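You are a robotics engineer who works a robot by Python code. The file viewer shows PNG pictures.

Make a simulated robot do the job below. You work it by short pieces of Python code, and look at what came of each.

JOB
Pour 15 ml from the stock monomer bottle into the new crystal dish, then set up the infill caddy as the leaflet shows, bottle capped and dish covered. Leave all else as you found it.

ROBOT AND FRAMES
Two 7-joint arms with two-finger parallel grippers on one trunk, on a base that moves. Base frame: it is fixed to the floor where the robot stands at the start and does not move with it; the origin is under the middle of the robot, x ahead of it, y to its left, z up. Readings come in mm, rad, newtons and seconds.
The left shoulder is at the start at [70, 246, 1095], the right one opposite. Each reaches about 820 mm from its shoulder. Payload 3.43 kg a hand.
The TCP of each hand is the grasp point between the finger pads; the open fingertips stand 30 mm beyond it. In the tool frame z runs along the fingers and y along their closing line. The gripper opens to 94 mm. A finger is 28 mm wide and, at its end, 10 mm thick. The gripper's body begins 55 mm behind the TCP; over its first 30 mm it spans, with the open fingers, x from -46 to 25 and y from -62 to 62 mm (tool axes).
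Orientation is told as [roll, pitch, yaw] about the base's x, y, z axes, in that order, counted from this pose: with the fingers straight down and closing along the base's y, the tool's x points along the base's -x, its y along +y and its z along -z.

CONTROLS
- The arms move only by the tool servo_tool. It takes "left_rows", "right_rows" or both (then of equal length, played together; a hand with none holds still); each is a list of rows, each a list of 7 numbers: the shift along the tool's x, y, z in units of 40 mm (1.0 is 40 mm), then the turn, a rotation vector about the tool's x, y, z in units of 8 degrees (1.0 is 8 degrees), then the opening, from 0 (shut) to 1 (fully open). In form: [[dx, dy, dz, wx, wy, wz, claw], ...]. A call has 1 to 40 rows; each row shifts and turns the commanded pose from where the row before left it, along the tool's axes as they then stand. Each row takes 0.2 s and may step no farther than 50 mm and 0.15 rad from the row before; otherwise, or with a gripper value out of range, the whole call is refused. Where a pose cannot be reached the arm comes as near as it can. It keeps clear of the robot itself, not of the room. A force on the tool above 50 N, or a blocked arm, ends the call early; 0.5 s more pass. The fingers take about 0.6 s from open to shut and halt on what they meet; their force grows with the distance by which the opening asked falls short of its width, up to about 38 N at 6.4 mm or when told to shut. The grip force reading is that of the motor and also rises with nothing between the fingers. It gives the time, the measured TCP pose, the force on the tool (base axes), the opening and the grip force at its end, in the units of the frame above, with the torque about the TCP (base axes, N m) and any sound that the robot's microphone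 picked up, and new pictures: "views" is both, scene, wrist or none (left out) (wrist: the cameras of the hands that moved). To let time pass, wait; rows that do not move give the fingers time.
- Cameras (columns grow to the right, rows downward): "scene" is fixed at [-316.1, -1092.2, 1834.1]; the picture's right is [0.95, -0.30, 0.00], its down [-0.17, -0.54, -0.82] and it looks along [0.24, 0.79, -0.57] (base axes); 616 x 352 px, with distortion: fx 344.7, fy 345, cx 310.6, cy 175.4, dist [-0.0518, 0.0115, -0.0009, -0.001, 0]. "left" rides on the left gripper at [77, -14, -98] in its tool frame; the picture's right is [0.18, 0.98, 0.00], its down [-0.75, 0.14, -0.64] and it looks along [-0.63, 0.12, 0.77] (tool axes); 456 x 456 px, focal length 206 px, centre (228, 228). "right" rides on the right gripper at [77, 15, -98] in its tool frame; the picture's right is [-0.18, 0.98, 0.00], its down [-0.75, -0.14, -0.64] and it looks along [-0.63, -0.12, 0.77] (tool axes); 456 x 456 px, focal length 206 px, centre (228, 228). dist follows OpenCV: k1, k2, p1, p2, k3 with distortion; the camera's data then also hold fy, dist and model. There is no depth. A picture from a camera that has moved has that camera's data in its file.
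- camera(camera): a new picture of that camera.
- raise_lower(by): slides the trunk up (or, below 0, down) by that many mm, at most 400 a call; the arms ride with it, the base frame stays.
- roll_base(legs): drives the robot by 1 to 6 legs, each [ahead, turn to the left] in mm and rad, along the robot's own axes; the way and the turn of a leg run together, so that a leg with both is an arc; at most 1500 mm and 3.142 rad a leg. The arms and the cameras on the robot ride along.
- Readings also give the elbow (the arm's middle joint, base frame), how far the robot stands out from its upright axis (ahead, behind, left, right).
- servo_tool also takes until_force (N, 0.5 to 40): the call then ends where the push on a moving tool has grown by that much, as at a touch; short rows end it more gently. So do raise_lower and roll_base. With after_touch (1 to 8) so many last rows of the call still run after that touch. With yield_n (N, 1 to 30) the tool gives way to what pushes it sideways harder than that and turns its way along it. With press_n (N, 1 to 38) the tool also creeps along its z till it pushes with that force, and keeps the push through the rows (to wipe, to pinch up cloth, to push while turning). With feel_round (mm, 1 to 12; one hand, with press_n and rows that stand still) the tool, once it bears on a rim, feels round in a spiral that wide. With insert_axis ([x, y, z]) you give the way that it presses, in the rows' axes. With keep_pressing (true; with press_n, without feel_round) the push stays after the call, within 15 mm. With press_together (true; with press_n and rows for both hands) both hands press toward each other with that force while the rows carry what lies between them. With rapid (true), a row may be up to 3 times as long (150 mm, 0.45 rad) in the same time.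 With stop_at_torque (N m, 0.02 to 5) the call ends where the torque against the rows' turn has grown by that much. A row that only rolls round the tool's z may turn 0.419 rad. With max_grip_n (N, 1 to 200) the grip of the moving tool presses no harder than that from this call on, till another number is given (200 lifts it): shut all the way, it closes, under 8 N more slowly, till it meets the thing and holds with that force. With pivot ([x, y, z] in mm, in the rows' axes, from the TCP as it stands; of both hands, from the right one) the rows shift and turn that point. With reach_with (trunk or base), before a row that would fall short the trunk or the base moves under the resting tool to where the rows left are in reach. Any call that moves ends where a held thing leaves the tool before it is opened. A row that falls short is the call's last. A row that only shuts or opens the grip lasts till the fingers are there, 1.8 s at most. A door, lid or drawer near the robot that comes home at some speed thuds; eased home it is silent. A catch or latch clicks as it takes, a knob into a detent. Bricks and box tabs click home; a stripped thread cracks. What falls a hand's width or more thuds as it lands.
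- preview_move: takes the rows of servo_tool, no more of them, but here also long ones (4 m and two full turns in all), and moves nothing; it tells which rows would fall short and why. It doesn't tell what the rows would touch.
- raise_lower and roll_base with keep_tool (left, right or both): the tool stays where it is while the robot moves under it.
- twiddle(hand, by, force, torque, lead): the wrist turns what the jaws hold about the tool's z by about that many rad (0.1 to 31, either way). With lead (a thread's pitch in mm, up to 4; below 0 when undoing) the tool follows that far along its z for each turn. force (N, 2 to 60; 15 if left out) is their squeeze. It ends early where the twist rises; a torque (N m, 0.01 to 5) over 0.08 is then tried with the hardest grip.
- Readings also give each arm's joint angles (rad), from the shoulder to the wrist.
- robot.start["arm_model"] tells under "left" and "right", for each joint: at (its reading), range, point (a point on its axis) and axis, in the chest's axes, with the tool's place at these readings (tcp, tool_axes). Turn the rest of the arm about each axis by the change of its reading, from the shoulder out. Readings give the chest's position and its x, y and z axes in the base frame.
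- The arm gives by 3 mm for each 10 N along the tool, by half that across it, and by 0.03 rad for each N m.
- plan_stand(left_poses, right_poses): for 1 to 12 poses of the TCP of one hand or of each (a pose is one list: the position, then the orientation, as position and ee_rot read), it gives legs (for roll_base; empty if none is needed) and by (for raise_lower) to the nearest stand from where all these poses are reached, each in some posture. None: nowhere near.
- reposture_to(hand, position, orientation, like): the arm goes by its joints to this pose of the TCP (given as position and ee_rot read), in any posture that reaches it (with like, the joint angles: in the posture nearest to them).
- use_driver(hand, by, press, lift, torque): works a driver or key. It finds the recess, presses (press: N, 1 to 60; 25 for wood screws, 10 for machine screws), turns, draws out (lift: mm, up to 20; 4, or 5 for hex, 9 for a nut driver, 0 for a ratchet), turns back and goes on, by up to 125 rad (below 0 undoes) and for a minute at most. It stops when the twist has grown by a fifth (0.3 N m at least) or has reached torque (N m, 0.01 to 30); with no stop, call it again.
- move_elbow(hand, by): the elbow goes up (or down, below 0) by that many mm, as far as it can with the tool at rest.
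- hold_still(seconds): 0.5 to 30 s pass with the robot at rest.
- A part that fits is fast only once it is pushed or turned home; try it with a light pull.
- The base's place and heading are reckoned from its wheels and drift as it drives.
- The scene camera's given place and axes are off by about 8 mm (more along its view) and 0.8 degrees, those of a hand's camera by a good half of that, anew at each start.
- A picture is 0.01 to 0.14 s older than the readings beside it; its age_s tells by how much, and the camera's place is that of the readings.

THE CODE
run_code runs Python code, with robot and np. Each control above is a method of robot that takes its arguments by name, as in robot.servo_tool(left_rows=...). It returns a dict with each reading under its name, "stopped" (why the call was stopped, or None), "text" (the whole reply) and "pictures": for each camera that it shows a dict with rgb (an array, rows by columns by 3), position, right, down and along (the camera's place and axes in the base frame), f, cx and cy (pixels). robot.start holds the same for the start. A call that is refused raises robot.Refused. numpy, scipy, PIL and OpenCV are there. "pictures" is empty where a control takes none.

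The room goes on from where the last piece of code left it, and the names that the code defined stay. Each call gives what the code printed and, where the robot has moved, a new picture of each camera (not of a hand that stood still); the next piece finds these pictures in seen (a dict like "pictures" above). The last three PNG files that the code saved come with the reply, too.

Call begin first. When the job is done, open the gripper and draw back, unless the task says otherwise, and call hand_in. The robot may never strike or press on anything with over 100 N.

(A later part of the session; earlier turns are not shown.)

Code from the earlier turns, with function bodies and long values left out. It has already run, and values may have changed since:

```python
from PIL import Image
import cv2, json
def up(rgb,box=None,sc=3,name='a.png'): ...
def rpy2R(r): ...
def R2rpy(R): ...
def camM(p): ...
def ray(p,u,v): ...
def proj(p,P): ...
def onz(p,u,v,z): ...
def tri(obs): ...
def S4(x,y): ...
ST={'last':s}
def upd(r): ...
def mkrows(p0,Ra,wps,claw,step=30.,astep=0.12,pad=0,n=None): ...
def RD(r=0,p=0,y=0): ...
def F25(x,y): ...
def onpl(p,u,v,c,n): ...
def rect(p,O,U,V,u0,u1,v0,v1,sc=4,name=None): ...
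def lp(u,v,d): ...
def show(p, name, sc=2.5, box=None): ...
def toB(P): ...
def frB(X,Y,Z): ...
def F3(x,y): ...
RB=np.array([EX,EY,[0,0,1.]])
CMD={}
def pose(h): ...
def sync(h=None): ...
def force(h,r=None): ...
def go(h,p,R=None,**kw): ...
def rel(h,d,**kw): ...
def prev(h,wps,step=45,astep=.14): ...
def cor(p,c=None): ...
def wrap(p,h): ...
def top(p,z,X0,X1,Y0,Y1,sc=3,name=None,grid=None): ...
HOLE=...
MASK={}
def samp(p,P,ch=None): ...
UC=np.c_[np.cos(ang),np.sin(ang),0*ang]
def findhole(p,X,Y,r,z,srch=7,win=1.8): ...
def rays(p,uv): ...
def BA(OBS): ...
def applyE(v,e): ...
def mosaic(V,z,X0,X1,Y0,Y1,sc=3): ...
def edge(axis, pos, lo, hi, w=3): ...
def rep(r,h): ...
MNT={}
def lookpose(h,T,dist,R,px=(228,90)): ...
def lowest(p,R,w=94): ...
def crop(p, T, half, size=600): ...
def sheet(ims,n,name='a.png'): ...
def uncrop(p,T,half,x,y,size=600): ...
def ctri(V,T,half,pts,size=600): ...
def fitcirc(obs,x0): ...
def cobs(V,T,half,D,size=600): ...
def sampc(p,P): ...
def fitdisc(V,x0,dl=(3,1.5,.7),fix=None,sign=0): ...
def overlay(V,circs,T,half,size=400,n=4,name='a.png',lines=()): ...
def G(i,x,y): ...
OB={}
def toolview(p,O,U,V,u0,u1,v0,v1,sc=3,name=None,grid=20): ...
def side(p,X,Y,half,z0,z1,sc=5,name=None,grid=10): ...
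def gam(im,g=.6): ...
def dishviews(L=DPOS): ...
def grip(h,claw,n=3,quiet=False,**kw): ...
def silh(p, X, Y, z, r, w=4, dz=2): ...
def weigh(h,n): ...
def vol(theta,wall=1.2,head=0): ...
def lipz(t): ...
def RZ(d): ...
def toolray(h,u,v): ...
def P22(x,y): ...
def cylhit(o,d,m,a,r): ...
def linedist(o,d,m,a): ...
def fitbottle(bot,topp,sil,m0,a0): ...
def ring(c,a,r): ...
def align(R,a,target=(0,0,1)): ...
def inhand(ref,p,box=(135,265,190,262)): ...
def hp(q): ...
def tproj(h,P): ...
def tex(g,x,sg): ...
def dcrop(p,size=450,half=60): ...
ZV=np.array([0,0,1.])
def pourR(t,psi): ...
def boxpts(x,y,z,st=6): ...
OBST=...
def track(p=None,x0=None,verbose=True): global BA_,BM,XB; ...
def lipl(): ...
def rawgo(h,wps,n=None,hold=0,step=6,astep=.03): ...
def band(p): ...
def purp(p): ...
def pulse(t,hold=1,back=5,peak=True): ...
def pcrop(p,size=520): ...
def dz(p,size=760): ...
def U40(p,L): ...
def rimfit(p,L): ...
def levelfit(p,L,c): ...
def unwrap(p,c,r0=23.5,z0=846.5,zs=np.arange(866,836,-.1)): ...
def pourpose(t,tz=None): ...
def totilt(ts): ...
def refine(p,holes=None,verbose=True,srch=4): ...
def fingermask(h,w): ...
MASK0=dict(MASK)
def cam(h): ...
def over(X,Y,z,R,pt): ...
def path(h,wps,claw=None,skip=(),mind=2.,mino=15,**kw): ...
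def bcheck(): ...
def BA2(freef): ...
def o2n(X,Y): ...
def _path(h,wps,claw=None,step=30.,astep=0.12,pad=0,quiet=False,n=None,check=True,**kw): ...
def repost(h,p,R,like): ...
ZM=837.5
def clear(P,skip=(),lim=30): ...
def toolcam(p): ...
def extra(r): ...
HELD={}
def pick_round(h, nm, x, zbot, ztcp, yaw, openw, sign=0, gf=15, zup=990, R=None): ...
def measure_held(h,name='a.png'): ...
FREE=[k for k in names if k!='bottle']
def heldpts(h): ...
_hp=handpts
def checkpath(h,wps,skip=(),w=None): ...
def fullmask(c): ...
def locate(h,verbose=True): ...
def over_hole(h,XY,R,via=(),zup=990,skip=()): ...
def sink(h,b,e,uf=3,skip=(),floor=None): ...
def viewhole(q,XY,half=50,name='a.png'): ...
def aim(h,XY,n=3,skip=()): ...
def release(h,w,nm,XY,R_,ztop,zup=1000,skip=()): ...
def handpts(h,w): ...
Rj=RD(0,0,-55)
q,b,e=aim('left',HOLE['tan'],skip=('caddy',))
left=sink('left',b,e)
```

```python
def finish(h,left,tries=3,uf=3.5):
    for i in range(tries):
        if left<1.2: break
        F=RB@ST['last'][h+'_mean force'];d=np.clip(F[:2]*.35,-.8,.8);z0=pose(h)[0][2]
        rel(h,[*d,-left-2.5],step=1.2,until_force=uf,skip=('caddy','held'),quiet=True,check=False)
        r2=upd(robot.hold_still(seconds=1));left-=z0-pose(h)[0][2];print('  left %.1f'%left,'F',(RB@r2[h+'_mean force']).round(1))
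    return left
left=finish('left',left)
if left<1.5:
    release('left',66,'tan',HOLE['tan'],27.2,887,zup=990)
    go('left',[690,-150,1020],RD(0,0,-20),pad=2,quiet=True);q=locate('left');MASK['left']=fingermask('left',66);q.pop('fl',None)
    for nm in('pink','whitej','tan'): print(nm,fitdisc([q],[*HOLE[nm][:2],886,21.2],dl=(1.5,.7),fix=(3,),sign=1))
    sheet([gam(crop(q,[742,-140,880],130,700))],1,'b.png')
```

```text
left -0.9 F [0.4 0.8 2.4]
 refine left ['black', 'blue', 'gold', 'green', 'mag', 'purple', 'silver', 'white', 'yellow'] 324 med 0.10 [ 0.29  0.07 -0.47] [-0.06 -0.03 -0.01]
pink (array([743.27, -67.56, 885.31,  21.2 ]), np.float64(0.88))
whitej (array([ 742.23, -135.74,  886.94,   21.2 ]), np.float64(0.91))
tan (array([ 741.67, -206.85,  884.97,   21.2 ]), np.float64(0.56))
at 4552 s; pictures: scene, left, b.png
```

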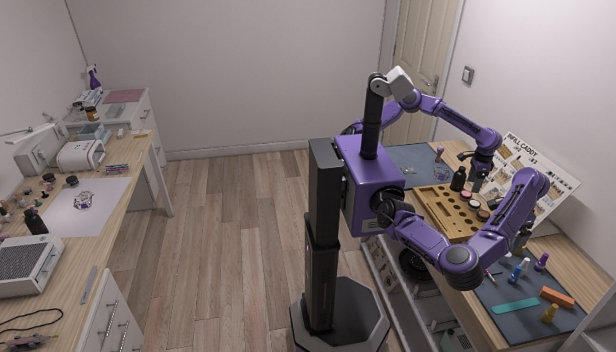

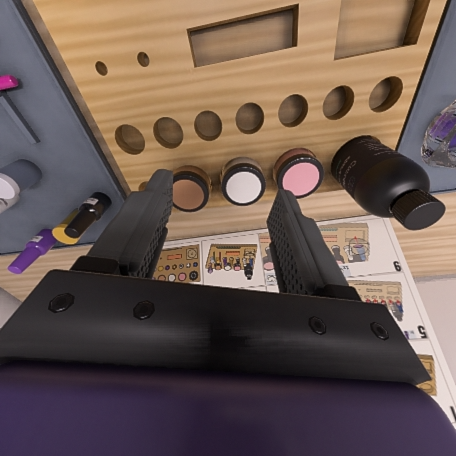

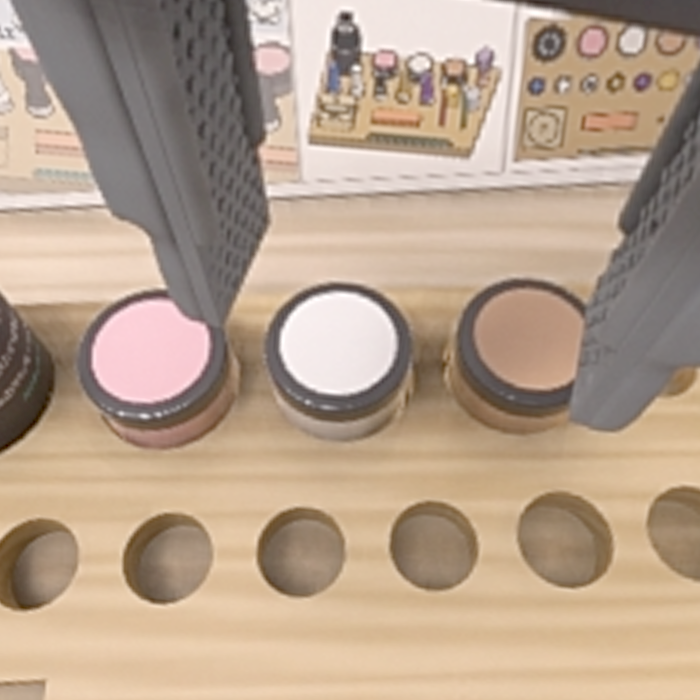

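```python
Rd=RD(0,-30,5);dc=np.array([787.2,265.6,919.]);pg=dc-12*Rd[:,2]
path('left',[([650,-20,1030],RD(0,-10,0)),([700,250,1030],Rd),(pg-55*Rd[:,2],Rd)],claw=62/94,pad=2)
c=cam('left');print([np.round(silh(c,787.2,265.6,z,r_,3,1.5)[1],1).tolist() for z,r_ in((848,14),(854,14),(919,19))])
y,s_=fitdisc([c],[787.2,265.6,929,13],dl=(1.5,.7),fix=(2,3));print(y,s_)
Image.fromarray(gam(side(c,787.2,265.6,40,820,945,6))).save('a.png')
```

```text
t=4556.0 left p=[753.1 264.6 975.7] rpy=[ -0.1 -29.9   5.2] F=[ 0.9 -0.6  0.1] M=[-0.    0.02  0.04] w=62.0 g=0.1 el=[ 352.  375. 1206.] 
[[[13.8, 0.9], [14.0, 1.1]], [[13.6, 1.7], [14.2, 0.7]], [[19.2, 12.9], [19.5, 14.8]]]
[785.11 265.26 929.    13.  ] 7.63
at 4556 s; pictures: scene, left, a.png
```

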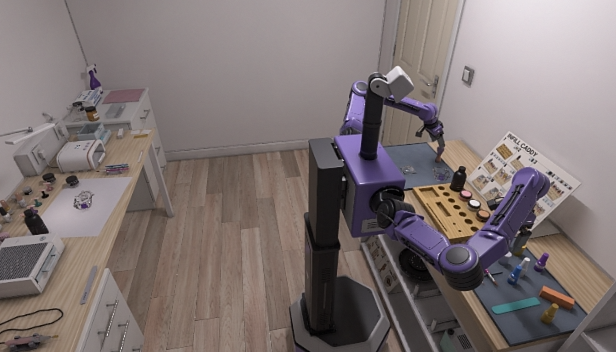

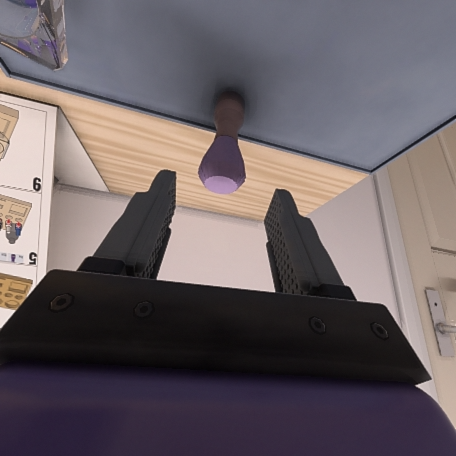

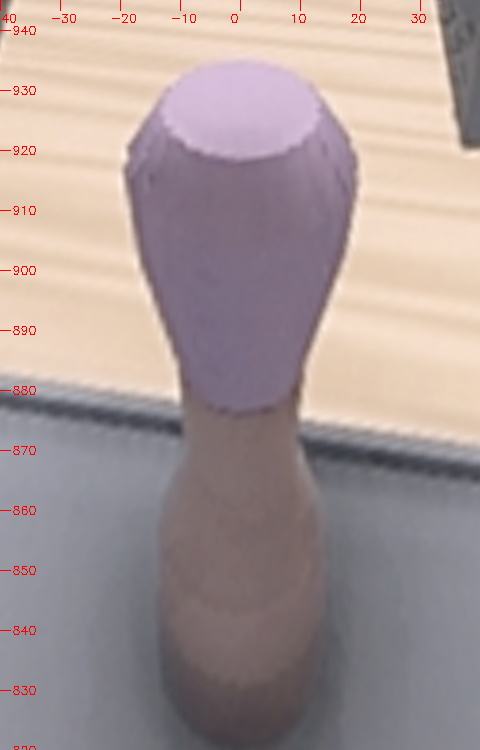

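```python
pg=pg-(c['tp']-CMD['left'][0])*[0,.7,0]+[-.5,-.2,0]
go('left',pg,Rd,step=6,pad=2,until_force=3,skip=('duster',));d0=cam('left')
grip('left',0,8,max_grip_n=7);d1=cam('left');grip('left',0,4,max_grip_n=14);d2=cam('left')
OBST.pop('duster');tpd,tRd=d2['tp'],d2['tR']
rel('left',[0,0,10],step=4,quiet=True);rel('left',[0,0,60],step=12,pad=2);d3=cam('left')
sheet([gam(cv2.resize(p['rgb'][80:280,170:290],None,fx=3.5,fy=3.5,interpolation=cv2.INTER_CUBIC)) for p in(d0,d1,d2,d3)],4)
```

```text
t=4558.8 left p=[779.5 263.4 927.1] rpy=[ -0.2 -29.9   5.2] F=[-0.7 -0.2  0.3] M=[ 0.   -0.02  0.01] w=62.0 g=0.0 el=[ 385.  360. 1203.] 
t=4562.4 left p=[780.  263.2 927.5] rpy=[ -0.2 -29.9   5.2] F=[ 0.1 -0.8 -0.8] M=[ 0.01 -0.02 -0.01] w=36.8 g=5.6 el=[ 387.  361. 1207.] 
t=4563.3 left p=[780.  263.2 927.5] rpy=[ -0.2 -29.9   5.2] F=[ 0.3  0.  -0.2] M=[ 0.04  0.03 -0.03] w=36.6 g=11.5 el=[ 387.  361. 1207.] 
t=4565.9 left p=[779.  264.1 997.5] rpy=[ -0.2 -29.9   5.3] F=[-0.4 -0.   0.2] M=[0.01 0.   0.  ] w=36.6 g=11.4 el=[ 370.  361. 1222.]
at 4566 s; pictures: scene, left, a.png
```

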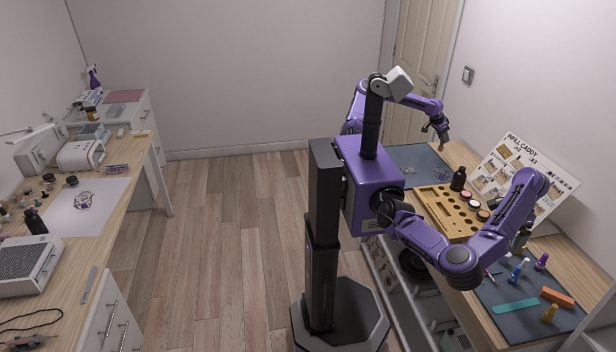

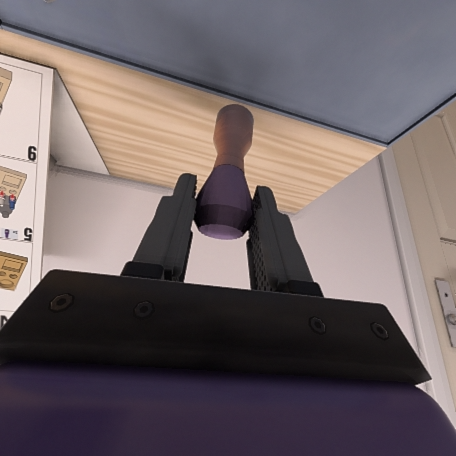

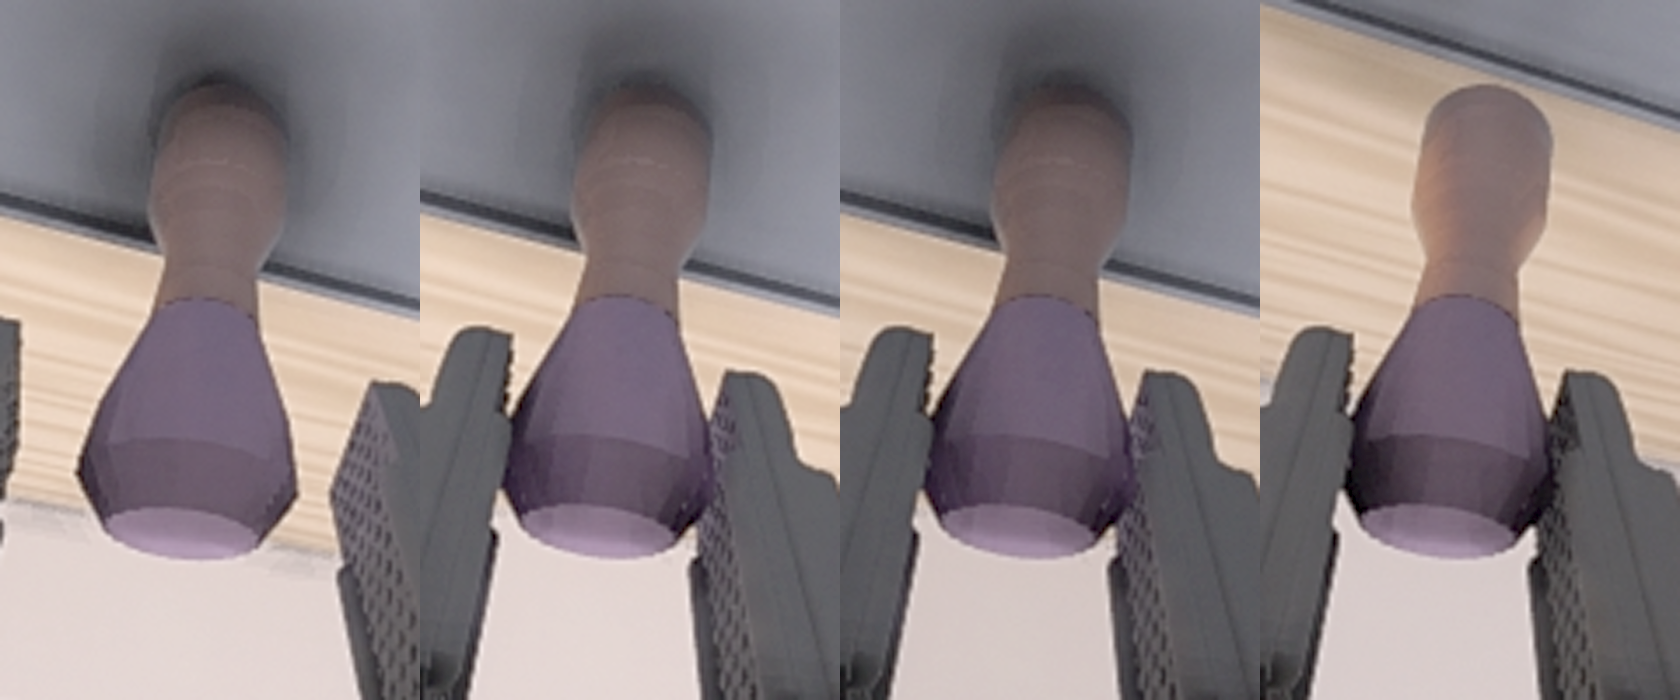

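```python
q=dict(d2);q['rgb']=d3['rgb']
o=[silh(q,786.5,264.5,z,14,3,1.5)[1] for z in(846,850,854)];print(np.round(o,1).tolist())
ne=onz(q,234.5,103.8,839.3);a_=ne-q['position'];a_[2]=0;a_/=np.linalg.norm(a_);cen=ne+13.3*a_;print(ne,cen)
lat=np.mean([(k[1][0]-k[0][0])/2 for k in o]);u_=np.cross(a_,ZV);P0=np.array([786.5,264.5,0])+lat*u_;cen=cen+u_*((P0-cen)@u_);cen[2]=ZM;print(cen)
bot=tRd.T@(cen-tpd);axd=tRd.T@ZV
HELD['left']=dict(nm='duster',bot=bot,pts=np.vstack([(cen+[0,0,z]+UC[::2]*r_-tpd)@tRd for z,r_ in((0,14),(20,14),(40,10),(60,14),(82,19.5),(91,13))]))
Rj=align(RD(0,-30,-35),axd)
over_hole('left',HOLE['duster'],Rj,via=[([700,200,1030],Rd),([640,60,1030],Rj),([640,-200,1030],Rj)],zup=1010)
def aim(h,XY,n=3,skip=()):
    c=np.zeros(2);I=[]
    for i in range(n):
        q=locate(h,i==0);b=q['tp_true']+q['tR_true']@HELD[h]['bot'];e=np.array(XY[:2])-b[:2];I.append(c+e);d=np.mean(I,0)-c
        print('  bottom',b.round(2),'err',e.round(2))
        if i==n-1: break
        rel(h,[*d,0],pad=3,quiet=True,skip=skip,check=False);c=c+d
    return q,b,2*d
q,b,e=aim('left',HOLE['duster'],skip=('caddy',))
Rq=locate('right');sheet([gam(side(v,*HOLE['duster'][:2],35,835,935,7)) for v in(q,Rq)],2)
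```

```text
[[[15.4, 9.0], [11.8, 11.5]], [[15.5, 14.1], [11.9, 10.5]], [[15.6, 12.2], [11.8, 7.5]]]
[775.299 263.079 839.3  ] [788.384 265.463 839.3  ]
[788.164 266.667 837.5  ]
no fiducials
  bottom [ 738.75 -264.99  862.99] err [2.56 1.22]
no fiducials
  bottom [ 743.47 -263.2   862.69] err [-2.16 -0.57]
no fiducials
  bottom [ 742.38 -263.34  862.39] err [-1.07 -0.43]
 refine right ['green', 'mag', 'purple', 'silver', 'yellow'] 170 med 0.18 [ 1.02  1.85 -0.57] [-0.03  0.05 -0.03]
at 4576 s; pictures: scene, left, a.png
```

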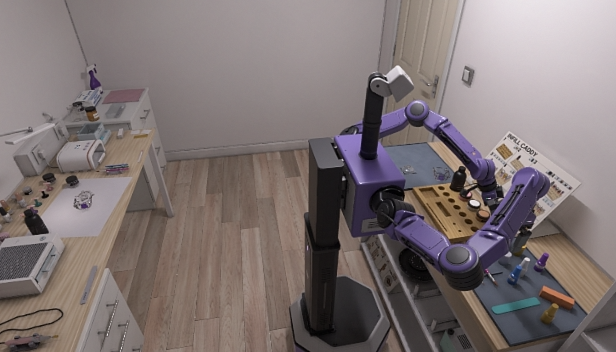

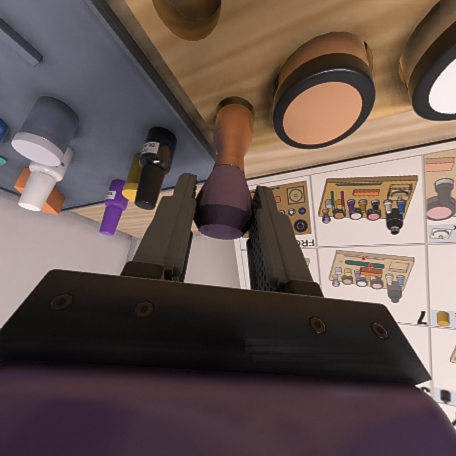

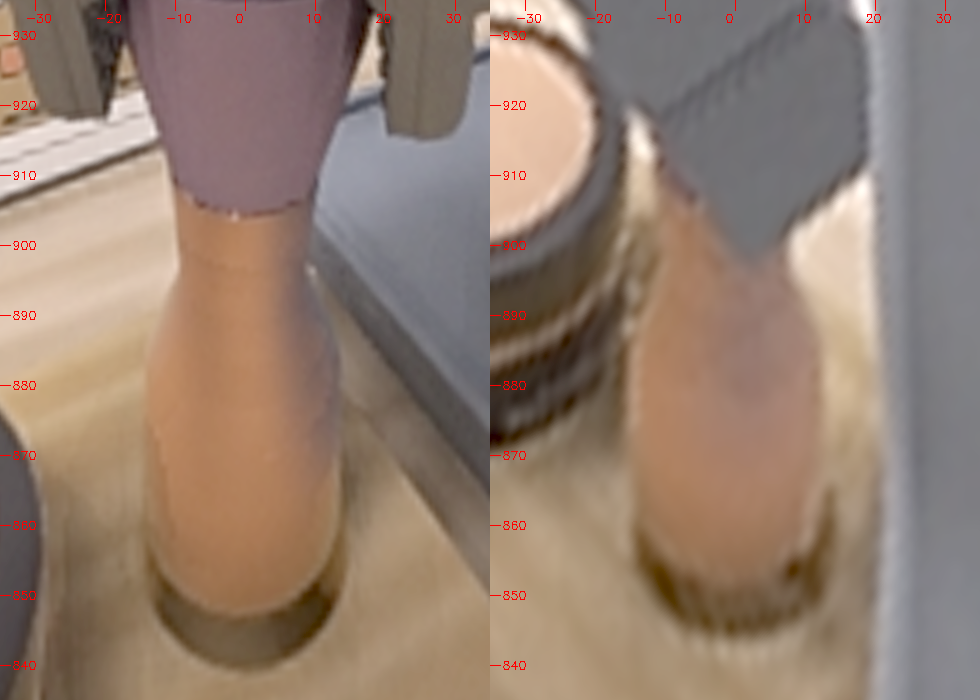

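```python
print(e/2)
left=sink('left',b,np.array([0,-1.6]),uf=2.5);left=finish('left',left,2,2.5) if left<15 else left
q=cam('left');Rq=locate('right');sheet([gam(side(v,*HOLE['duster'][:2],35,835,935,7)) for v in(q,Rq)],2)
```

```text
[-0.355 -0.144]
  sank 24.4 of 24.4 F [0.3 0.  2.9]
 refine right ['green', 'mag', 'purple', 'silver', 'yellow'] 170 med 0.19 [ 0.93  2.07 -0.71] [-0.04  0.03 -0.07]
at 4581 s; pictures: scene, left, a.png
```

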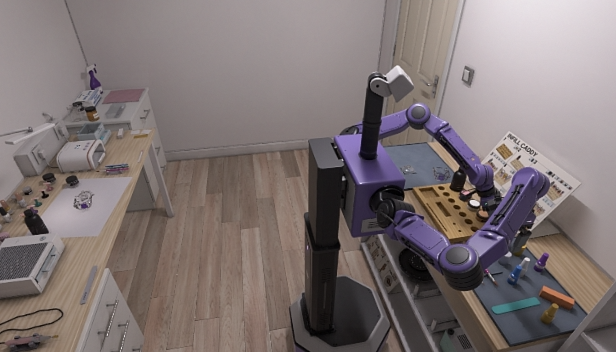

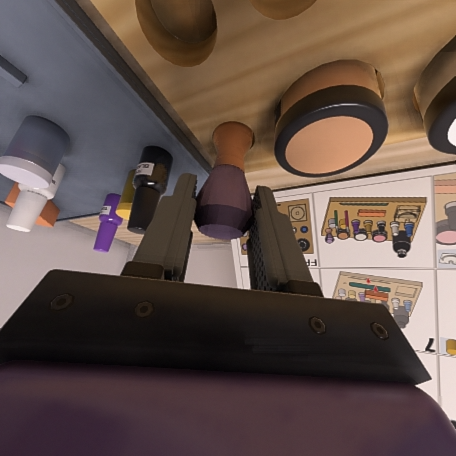

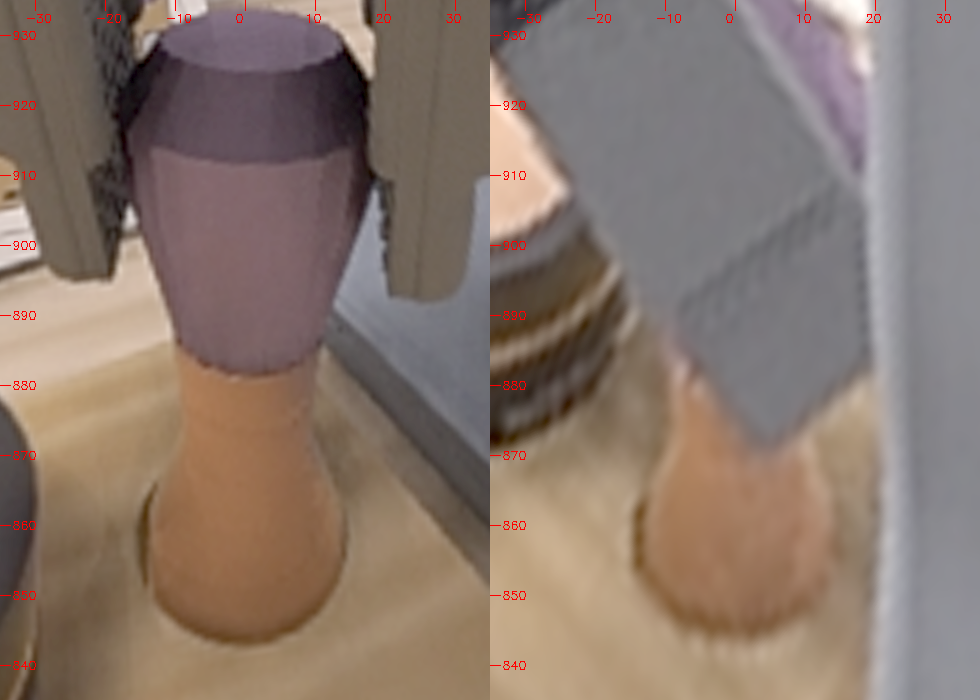

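```python
release('left',56,'duster',HOLE['duster'],19.5,929,zup=1020)
path('left',[([640,-150,1040],RD(0,-15,-20)),([600,200,1060],RD(0,0,0))],claw=1.,quiet=True)
RM=[]
for p,R in [([640,-430,1020],RD(0,0,0)),([760,-420,1020],RD(0,0,0)),([760,-540,1020],RD(0,-5,-10)),([680,-600,1020],RD(0,0,-20)),([700,-480,1010],RD(0,0,-60)),([620,-560,980],RD(0,5,-10)),([700,-480,1010],RD(0,0,50)),([660,-460,1010],RD(0,-45,-10))]:
    try: go('right',p,R,pad=2,claw=1.);RM.append(cam('right'))
    except RuntimeError as e: print(e)
Image.fromarray(np.vstack([np.hstack([v['rgb'][:300][::-1,::-1] for v in (RM+RM)[i:i+4]]) for i in (0,4)])).save('a.png')
MASK['right']=MASK0['right'];Image.fromarray(mosaic(RM[:7],838,510,850,-730,-280,3)).save('b.png')
```

```text
t=4590.8 right p=[ 641.7 -430.2 1019.6] rpy=[-0.2  0.2  0.2] F=[ 0.2 -0.2  0.5] M=[-0.02 -0.02 -0.01] w=93.4 g=0.1 el=[ 360. -612. 1200.] 
t=4592.5 right p=[ 762.8 -419.4 1022.6] rpy=[-0.2  0.2  0.2] F=[-0.4  0.5 -0.7] M=[ 0.03 -0.01  0.04] w=93.4 g=0.0 el=[ 450. -542. 1212.] 
t=4594.1 right p=[ 761.9 -539.3 1018.7] rpy=[ 0.2 -4.9 -9.8] F=[ 0.6  0.1 -0.2] M=[0.01 0.   0.  ] w=93.4 g=0.1 el=[ 412. -586. 1197.] 
t=4595.8 right p=[ 680.5 -598.7 1018.7] rpy=[ -0.1  -0.2 -19.9] F=[1.  0.2 0.1] M=[-0.    0.03  0.02] w=93.4 g=0.1 el=[ 345. -628. 1175.] 
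t=4597.5 right p=[ 700.7 -481.3 1009.3] rpy=[ -0.1  -0.1 -60.1] F=[ 0.8 -0.3  0.8] M=[ 0.01 -0.03  0.  ] w=93.4 g=0.1 el=[ 387. -596. 1215.] 
t=4599.6 right p=[ 622.4 -559.2  979. ] rpy=[ 0.1  5.  -9.8] F=[-0.5 -0.1 -0.6] M=[ 0.01 -0.01  0.01] w=93.4 g=0.0 el=[ 316. -645. 1145.] 
t=4601.9 right p=[ 701.3 -481.4 1009.5] rpy=[ 0.2  0.1 49.6] F=[ 0.3 -0.1 -0.1] M=[ 0.03 -0.02 -0.05] w=93.4 g=0.1 el=[ 392. -605. 1184.] 
t=4604.7 right p=[ 662.2 -460.6 1011.4] rpy=[  0.4 -45.  -10.3] F=[ 0.  -0.3  0.3] M=[-0.    0.02 -0.02] w=93.4 g=0.1 el=[ 276. -653. 1106.]
at 4605 s; pictures: scene, right, left, a.png, b.png
```

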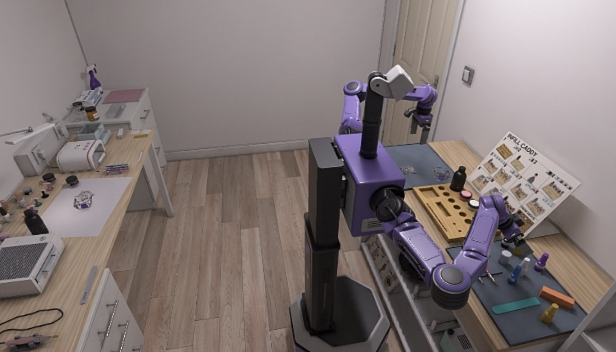

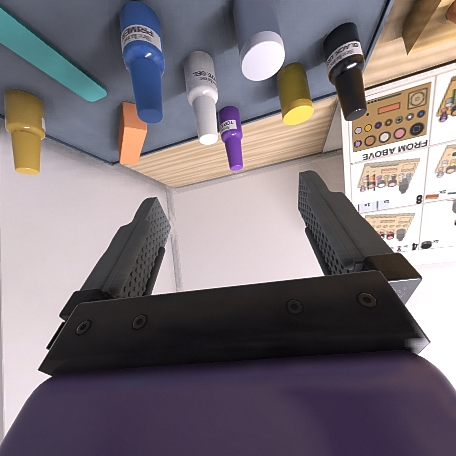

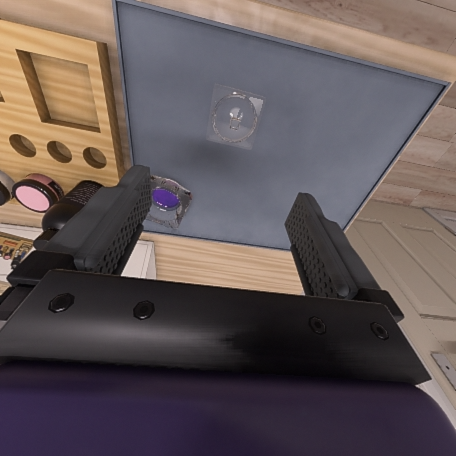

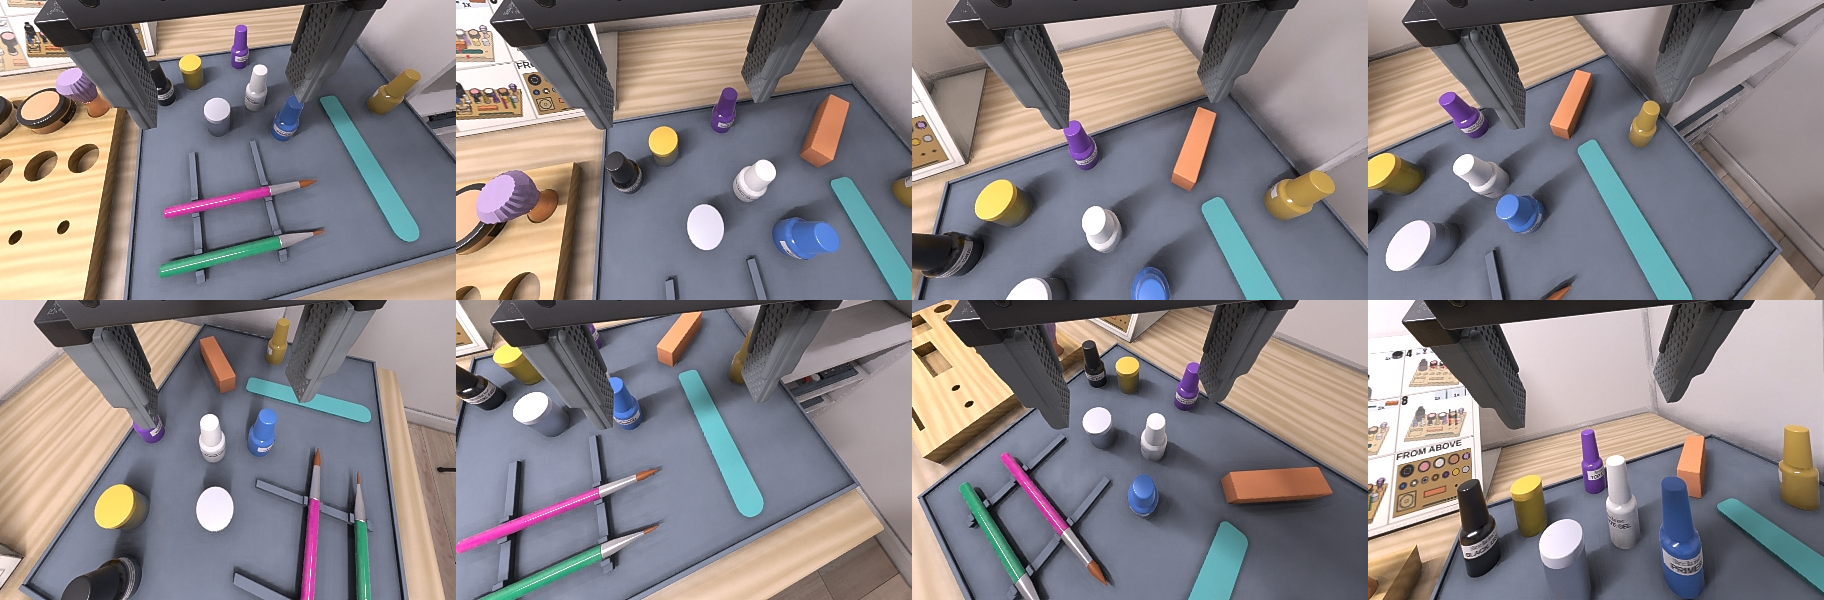

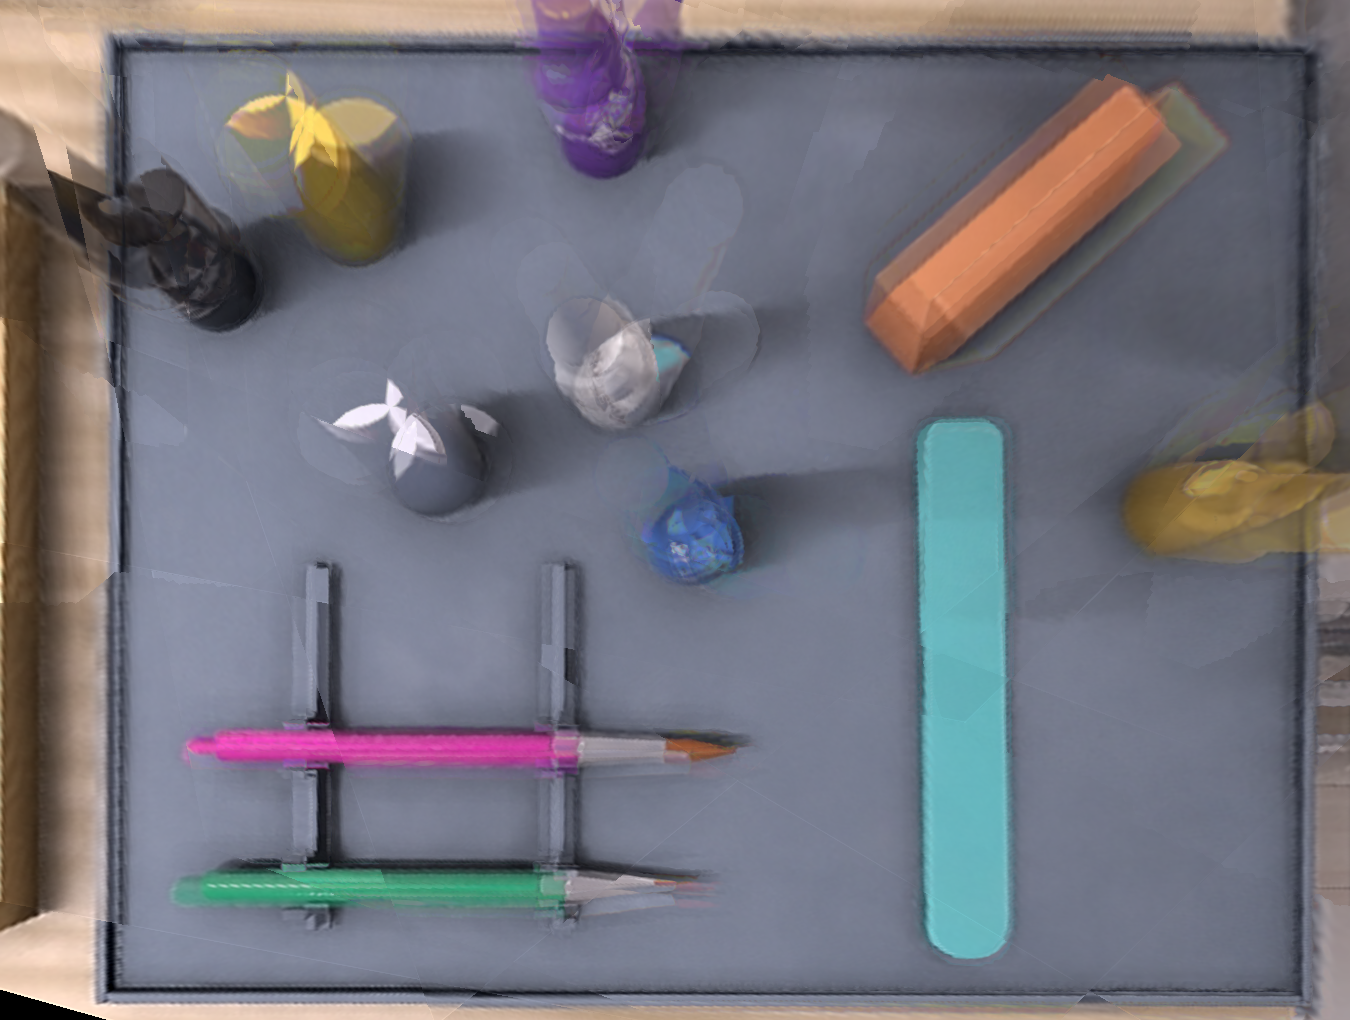

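```python
def G(i,x,y): return (RM[i],455-(x%456),299-(y%300))
for v in RM: v.pop('fl',None)
for nm,o,r0 in [('blue',[G(1,824,236),G(3,1521,206),G(4,267,416),G(6,1140,488),G(7,1673,481)],8),('white',[G(0,260,71),G(1,765,169),G(3,1464,162),G(6,1155,421),G(7,1616,459)],8),
 ('black',[G(1,614,161),G(6,1088,345),G(7,1469,483)],8),('purple',[G(0,241,29),G(1,729,92),G(2,1073,128),G(6,1193,367),G(7,1589,433)],8),('gold',[G(0,413,73),G(2,1323,182),G(3,1652,106),G(4,283,322),G(7,1796,428)],8),
 ('yellow',[G(0,191,65),G(1,663,140),G(2,997,200),G(4,117,506),G(6,1127,365)],16),('silver',[G(0,217,110),G(1,706,227),G(4,215,509),G(6,1097,420),G(7,1561,533)],16)]:
    X,e=tri(o);x,sc_=fitdisc(RM,[*X,r0],dl=(1.5,.7));OB[nm]=x;print(nm,X.round(1),e.round(1),x,sc_)
sheet([gam(side(RM[7],*OB[nm][:2],22,825,925,5),.8) for nm in('blue','white','black','purple','gold','yellow','silver')],7)
overlay([RM[1],RM[3],RM[6]],[OB[k] for k in('blue','white','black','purple','gold','yellow','silver')],[725,-480,900],150,600,3,'b.png')
```

```text
blue [ 668.4 -512.8  913.2] [1.9 7.6 0.7 4.6 3.8] [ 669.26 -510.43  916.12    8.49] 7.25
white [ 721.1 -486.1  916.2] [3.2 1.6 1.3 2.3 0.9] [ 720.58 -485.57  916.4     9.  ] 9.96
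black [ 753.2 -353.9  918. ] [0.7 0.8 0.3] [ 753.93 -352.63  916.38    8.81] 7.98
purple [ 805.3 -481.4  914.8] [2.  2.8 0.8 3.7 2.5] [ 804.86 -480.91  916.01    8.99] 7.45
gold [ 679.1 -668.7  915.7] [0.5 0.7 1.6 1.3 0.5] [ 679.7  -668.44  915.26    9.06] 7.04
yellow [ 775.6 -398.8  884.8] [3.5 2.5 1.2 1.3 3.8] [ 776.27 -398.48  887.95   16.18] 9.67
silver [ 691.9 -425.9  888.9] [3.1 1.4 1.7 1.4 1.5] [ 692.71 -425.47  887.81   16.18] 11.39
at 4605 s; pictures: a.png, b.png
```

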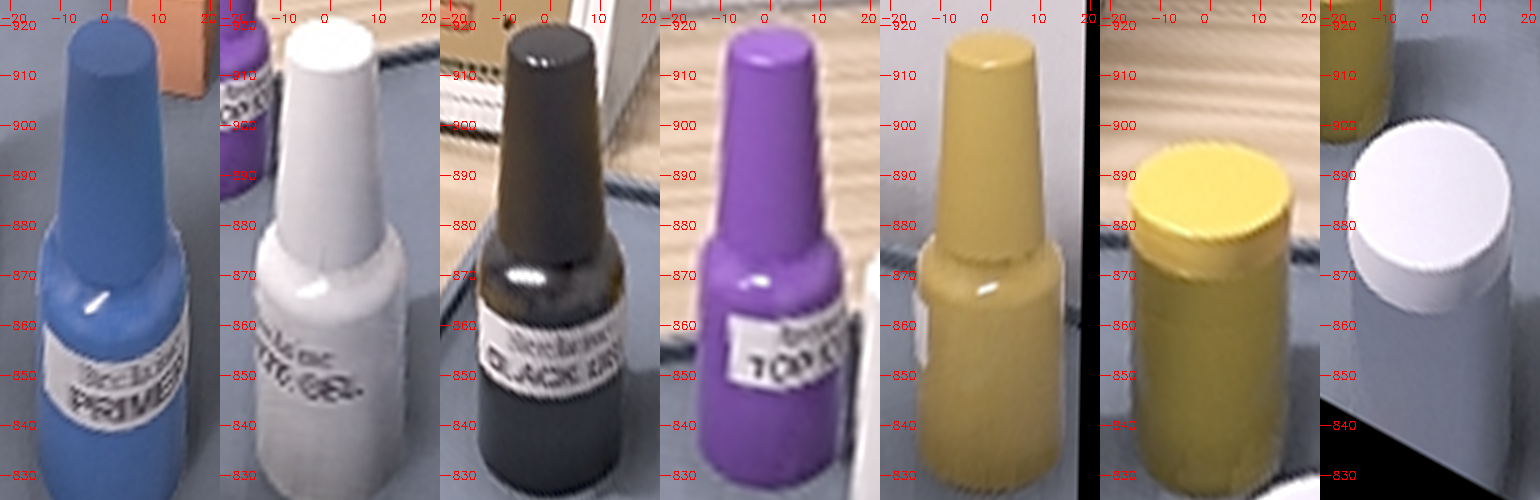

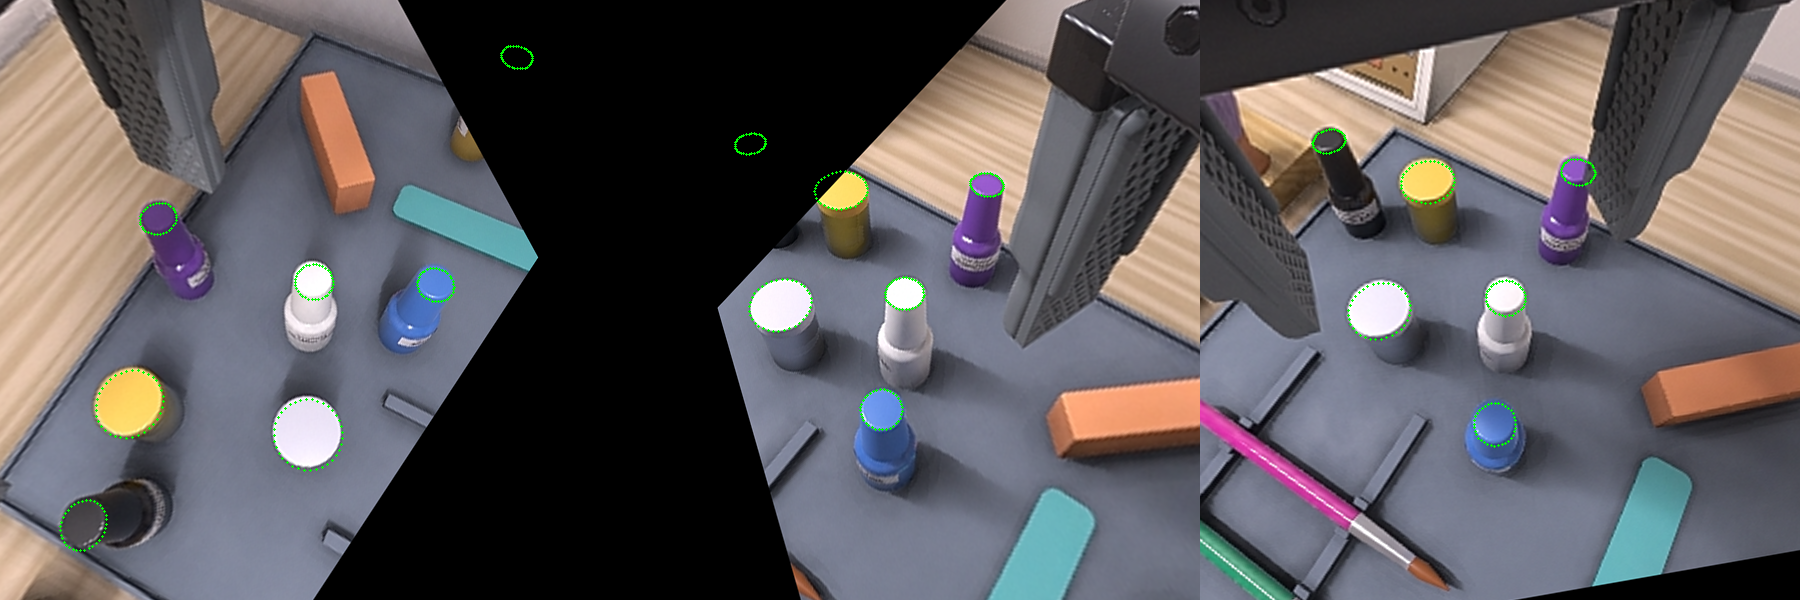

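```python
c=cam('right');show(c,'a.png',2)
s=robot.camera(camera='scene')['pictures']['scene']
from PIL import Image
Image.fromarray(s['rgb']).resize((1232,704),Image.LANCZOS).save('b.png')
```

```text
at 4605 s; pictures: a.png, b.png
```

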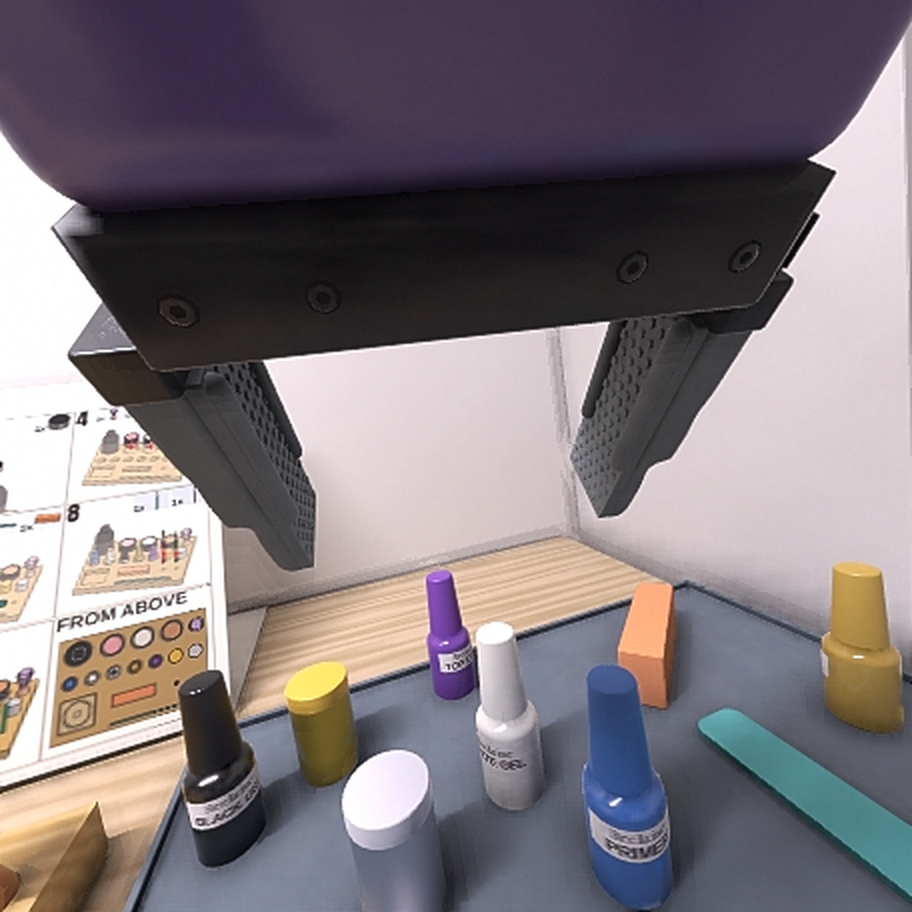

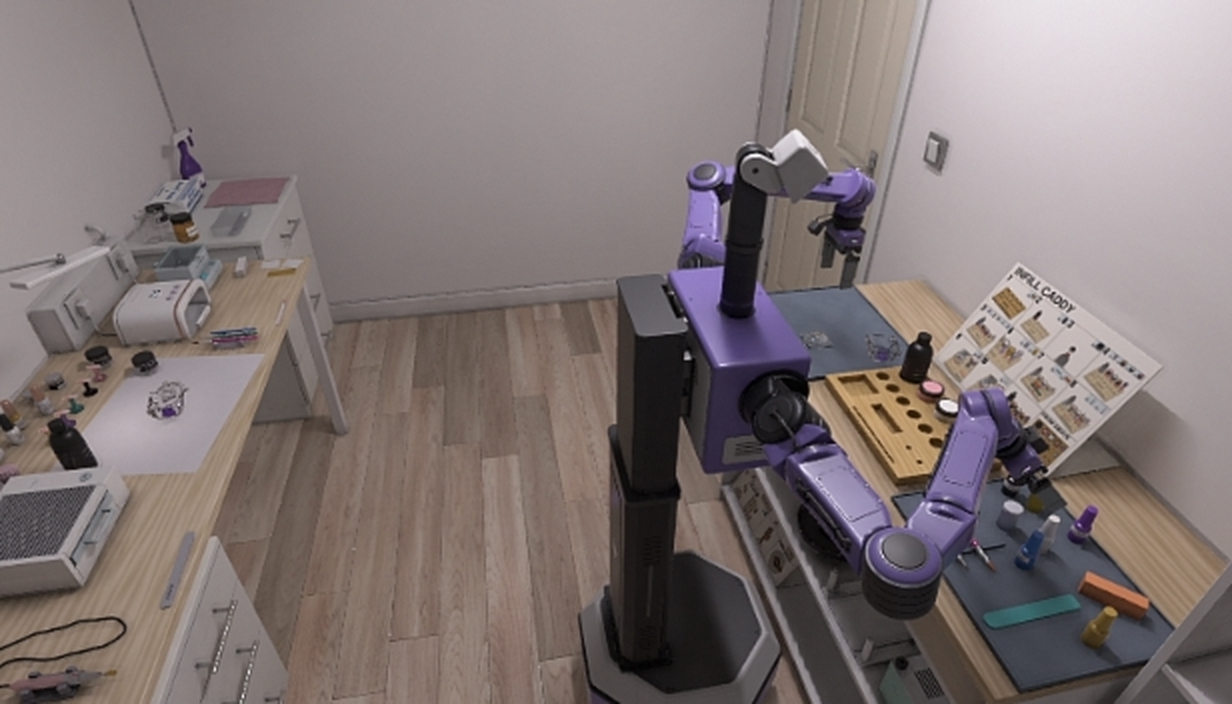

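```python
show(c,'a.png',8,(15,290,125,400))
```

```text
at 4605 s; pictures: a.png
```

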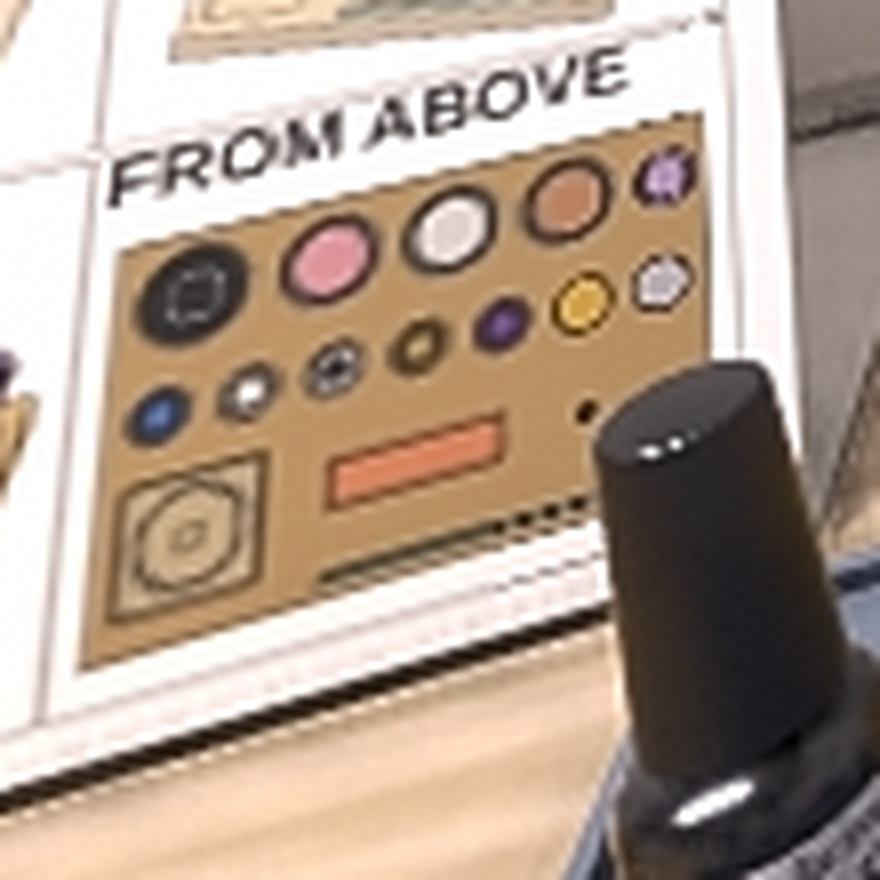

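```python
POL=['blue','white','black','gold','purple']
for nm in POL:
    x=OB[nm];OBST[nm]=(x[0],x[1],15,880);OBST[nm+'c']=(x[0],x[1],11,917)
for nm in ['yellow','silver']:
    x=OB[nm];OBST[nm]=(x[0],x[1],16.4,888)
OBST['buffer']=(766,-613,30,868);OBST['buffer1']=(745,-589,19,868);OBST['buffer2']=(788,-637,19,868)
def cl(h,p,R,w,skip=()):
    return clear(np.array(p,float)+handpts(h,w)@R.T,skip,25)
for nm in POL:
    print(nm)
    for yaw in (-30,-15,0,15,30,45):
        print('  ',yaw,'pick',cl('right',[*OB[nm][:2],892],RD(0,0,yaw),52,(nm,nm+'c','mat')),'put',cl('right',[*HOLE[nm][:2],892.5],RD(0,0,yaw),36,('caddy',)))
print(ST['last']['right_joints'] if 'right_joints' in ST['last'] else ST['last'].keys())
```

```text
blue
   -30 pick {'white': 6.2, 'whitec': 8.4} put {'bottle': 10.5, 'neck': 3.9}
   -15 pick {'white': 14.2, 'whitec': 18.2} put {'bottle': 10.5, 'neck': 7.3}
   0 pick {'white': 22.3} put {'bottle': 10.5, 'neck': 5.9}
   15 pick {} put {'bottle': 10.1, 'neck': 0.2}
   30 pick {} put {'bottle': 7.5, 'neck': 3.1}
   45 pick {} put {'bottle': 4.5, 'neck': -1.7}
white
   -30 pick {'blue': 6.2, 'silver': 23.8, 'bluec': 8.4} put {'bottle': 7.5, 'neck': 4.4}
   -15 pick {'blue': 14.2, 'silver': 14.1, 'bluec': 18.2} put {'bottle': 7.8, 'neck': 7.9}
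   0 pick {'blue': 22.3, 'silver': 8.0} put {'bottle': 10.5, 'neck': 6.5}
   15 pick {'silver': 8.9} put {'bottle': 10.5, 'neck': 12.2, 'pink': 20.8}
   30 pick {'silver': 9.6} put {'bottle': 10.5, 'neck': 13.3, 'pink': 17.6}
   45 pick {'silver': 7.5} put {'bottle': 10.5, 'neck': 9.3, 'pink': 18.4}
black
   -30 pick {'yellow': 11.9, 'duster': 24.2} put {'bottle': 22.0, 'pink': 15.4}
   -15 pick {'yellow': 3.1, 'duster': 22.0} put {'bottle': 18.4, 'pink': 22.9}
   0 pick {'yellow': -3.5} put {'bottle': 22.2}
   15 pick {'yellow': -2.3} put {'bottle': 23.3}
   30 pick {'yellow': -1.5, 'duster': 22.1} put {'pink': 19.8}
   45 pick {'yellow': -3.9, 'duster': 23.8} put {'pink': 12.0}
gold
   -30 pick {'shelf': -13.8} put {'pink': 23.0}
   -15 pick {'shelf': -13.1} put {'pink': 24.7}
   0 pick {'shelf': -8.4} put {}
   15 pick {'shelf': -7.8} put {'whitej': 19.7}
   30 pick {'shelf': -10.4} put {'whitej': 12.5}
   45 pick {'shelf': -10.9} put {'whitej': 8.2}
purple
   -30 pick {} put {'whitej': 13.4}
   -15 pick {} put {'whitej': 18.8}
   0 pick {} put {}
   15 pick {} put {'tan': 19.9}
   30 pick {} put {'tan': 16.2}
   45 pick {} put {'tan': 16.5}
dict_keys(['stopped', 'text', 'time', 'left_position', 'left_ee_rot', 'left_wrist_force', 'left_mean force', 'left_moment', 'left_grip_width', 'left_gripper_force', 'left_joint angles', 'left_elbow', 'right_position', 'right_ee_rot', 'right_wrist_force', 'right_mean force', 'right_moment', 'right_grip_width', 'right_gripper_force', 'right_joint angles', 'right_elbow', "right joints allow a turn about the tool's z of", 'trunk travel left (down, up)', 'robot x, y, heading', 'stands out', 'chest position', 'chest axes', 'pictures'])
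at 4605 s; pictures: none, as the robot has not moved
```

```python
ims=[side(c,*OB[nm][:2],25,830,925,6) for nm in ['blue','white','black','gold']]
sheet(ims,4,'a.png')
for z in (842,850,858,864,868,871,874,877,880,890,900,910):
    print(z,[np.round([o[0] for o in silh(c,*OB[nm][:2],z,14.8 if z<876 else 10.5,4,1)[1]],1).tolist() for nm in ['blue','white','black','gold']])
```

```text
842 [[14.6, 15.0], [14.9, 14.6], [14.5, 14.1], [14.7, 15.0]]
850 [[13.1, 14.6], [11.1, 14.6], [11.6, 12.1], [14.4, 14.3]]
858 [[13.0, 15.6], [11.0, 14.6], [14.3, 11.1], [12.6, 14.8]]
864 [[14.7, 15.4], [14.1, 15.1], [14.3, 12.6], [12.6, 14.8]]
868 [[15.0, 15.7], [14.5, 12.6], [14.9, 14.4], [13.9, 14.9]]
871 [[14.8, 15.7], [14.9, 13.1], [14.9, 14.7], [14.6, 14.9]]
874 [[14.5, 14.9], [14.7, 14.5], [13.7, 14.3], [14.5, 14.5]]
877 [[14.1, 14.2], [14.1, 10.1], [13.3, 13.5], [11.1, 10.9]]
880 [[13.1, 13.9], [12.9, 11.2], [10.7, 11.1], [11.1, 10.9]]
890 [[9.7, 10.7], [10.6, 10.4], [10.2, 10.2], [10.1, 10.5]]
900 [[9.2, 10.1], [10.2, 9.1], [9.7, 9.7], [9.6, 10.0]]
910 [[8.5, 9.6], [9.5, 9.4], [8.9, 9.3], [9.3, 9.5]]
at 4605 s; pictures: a.png
```

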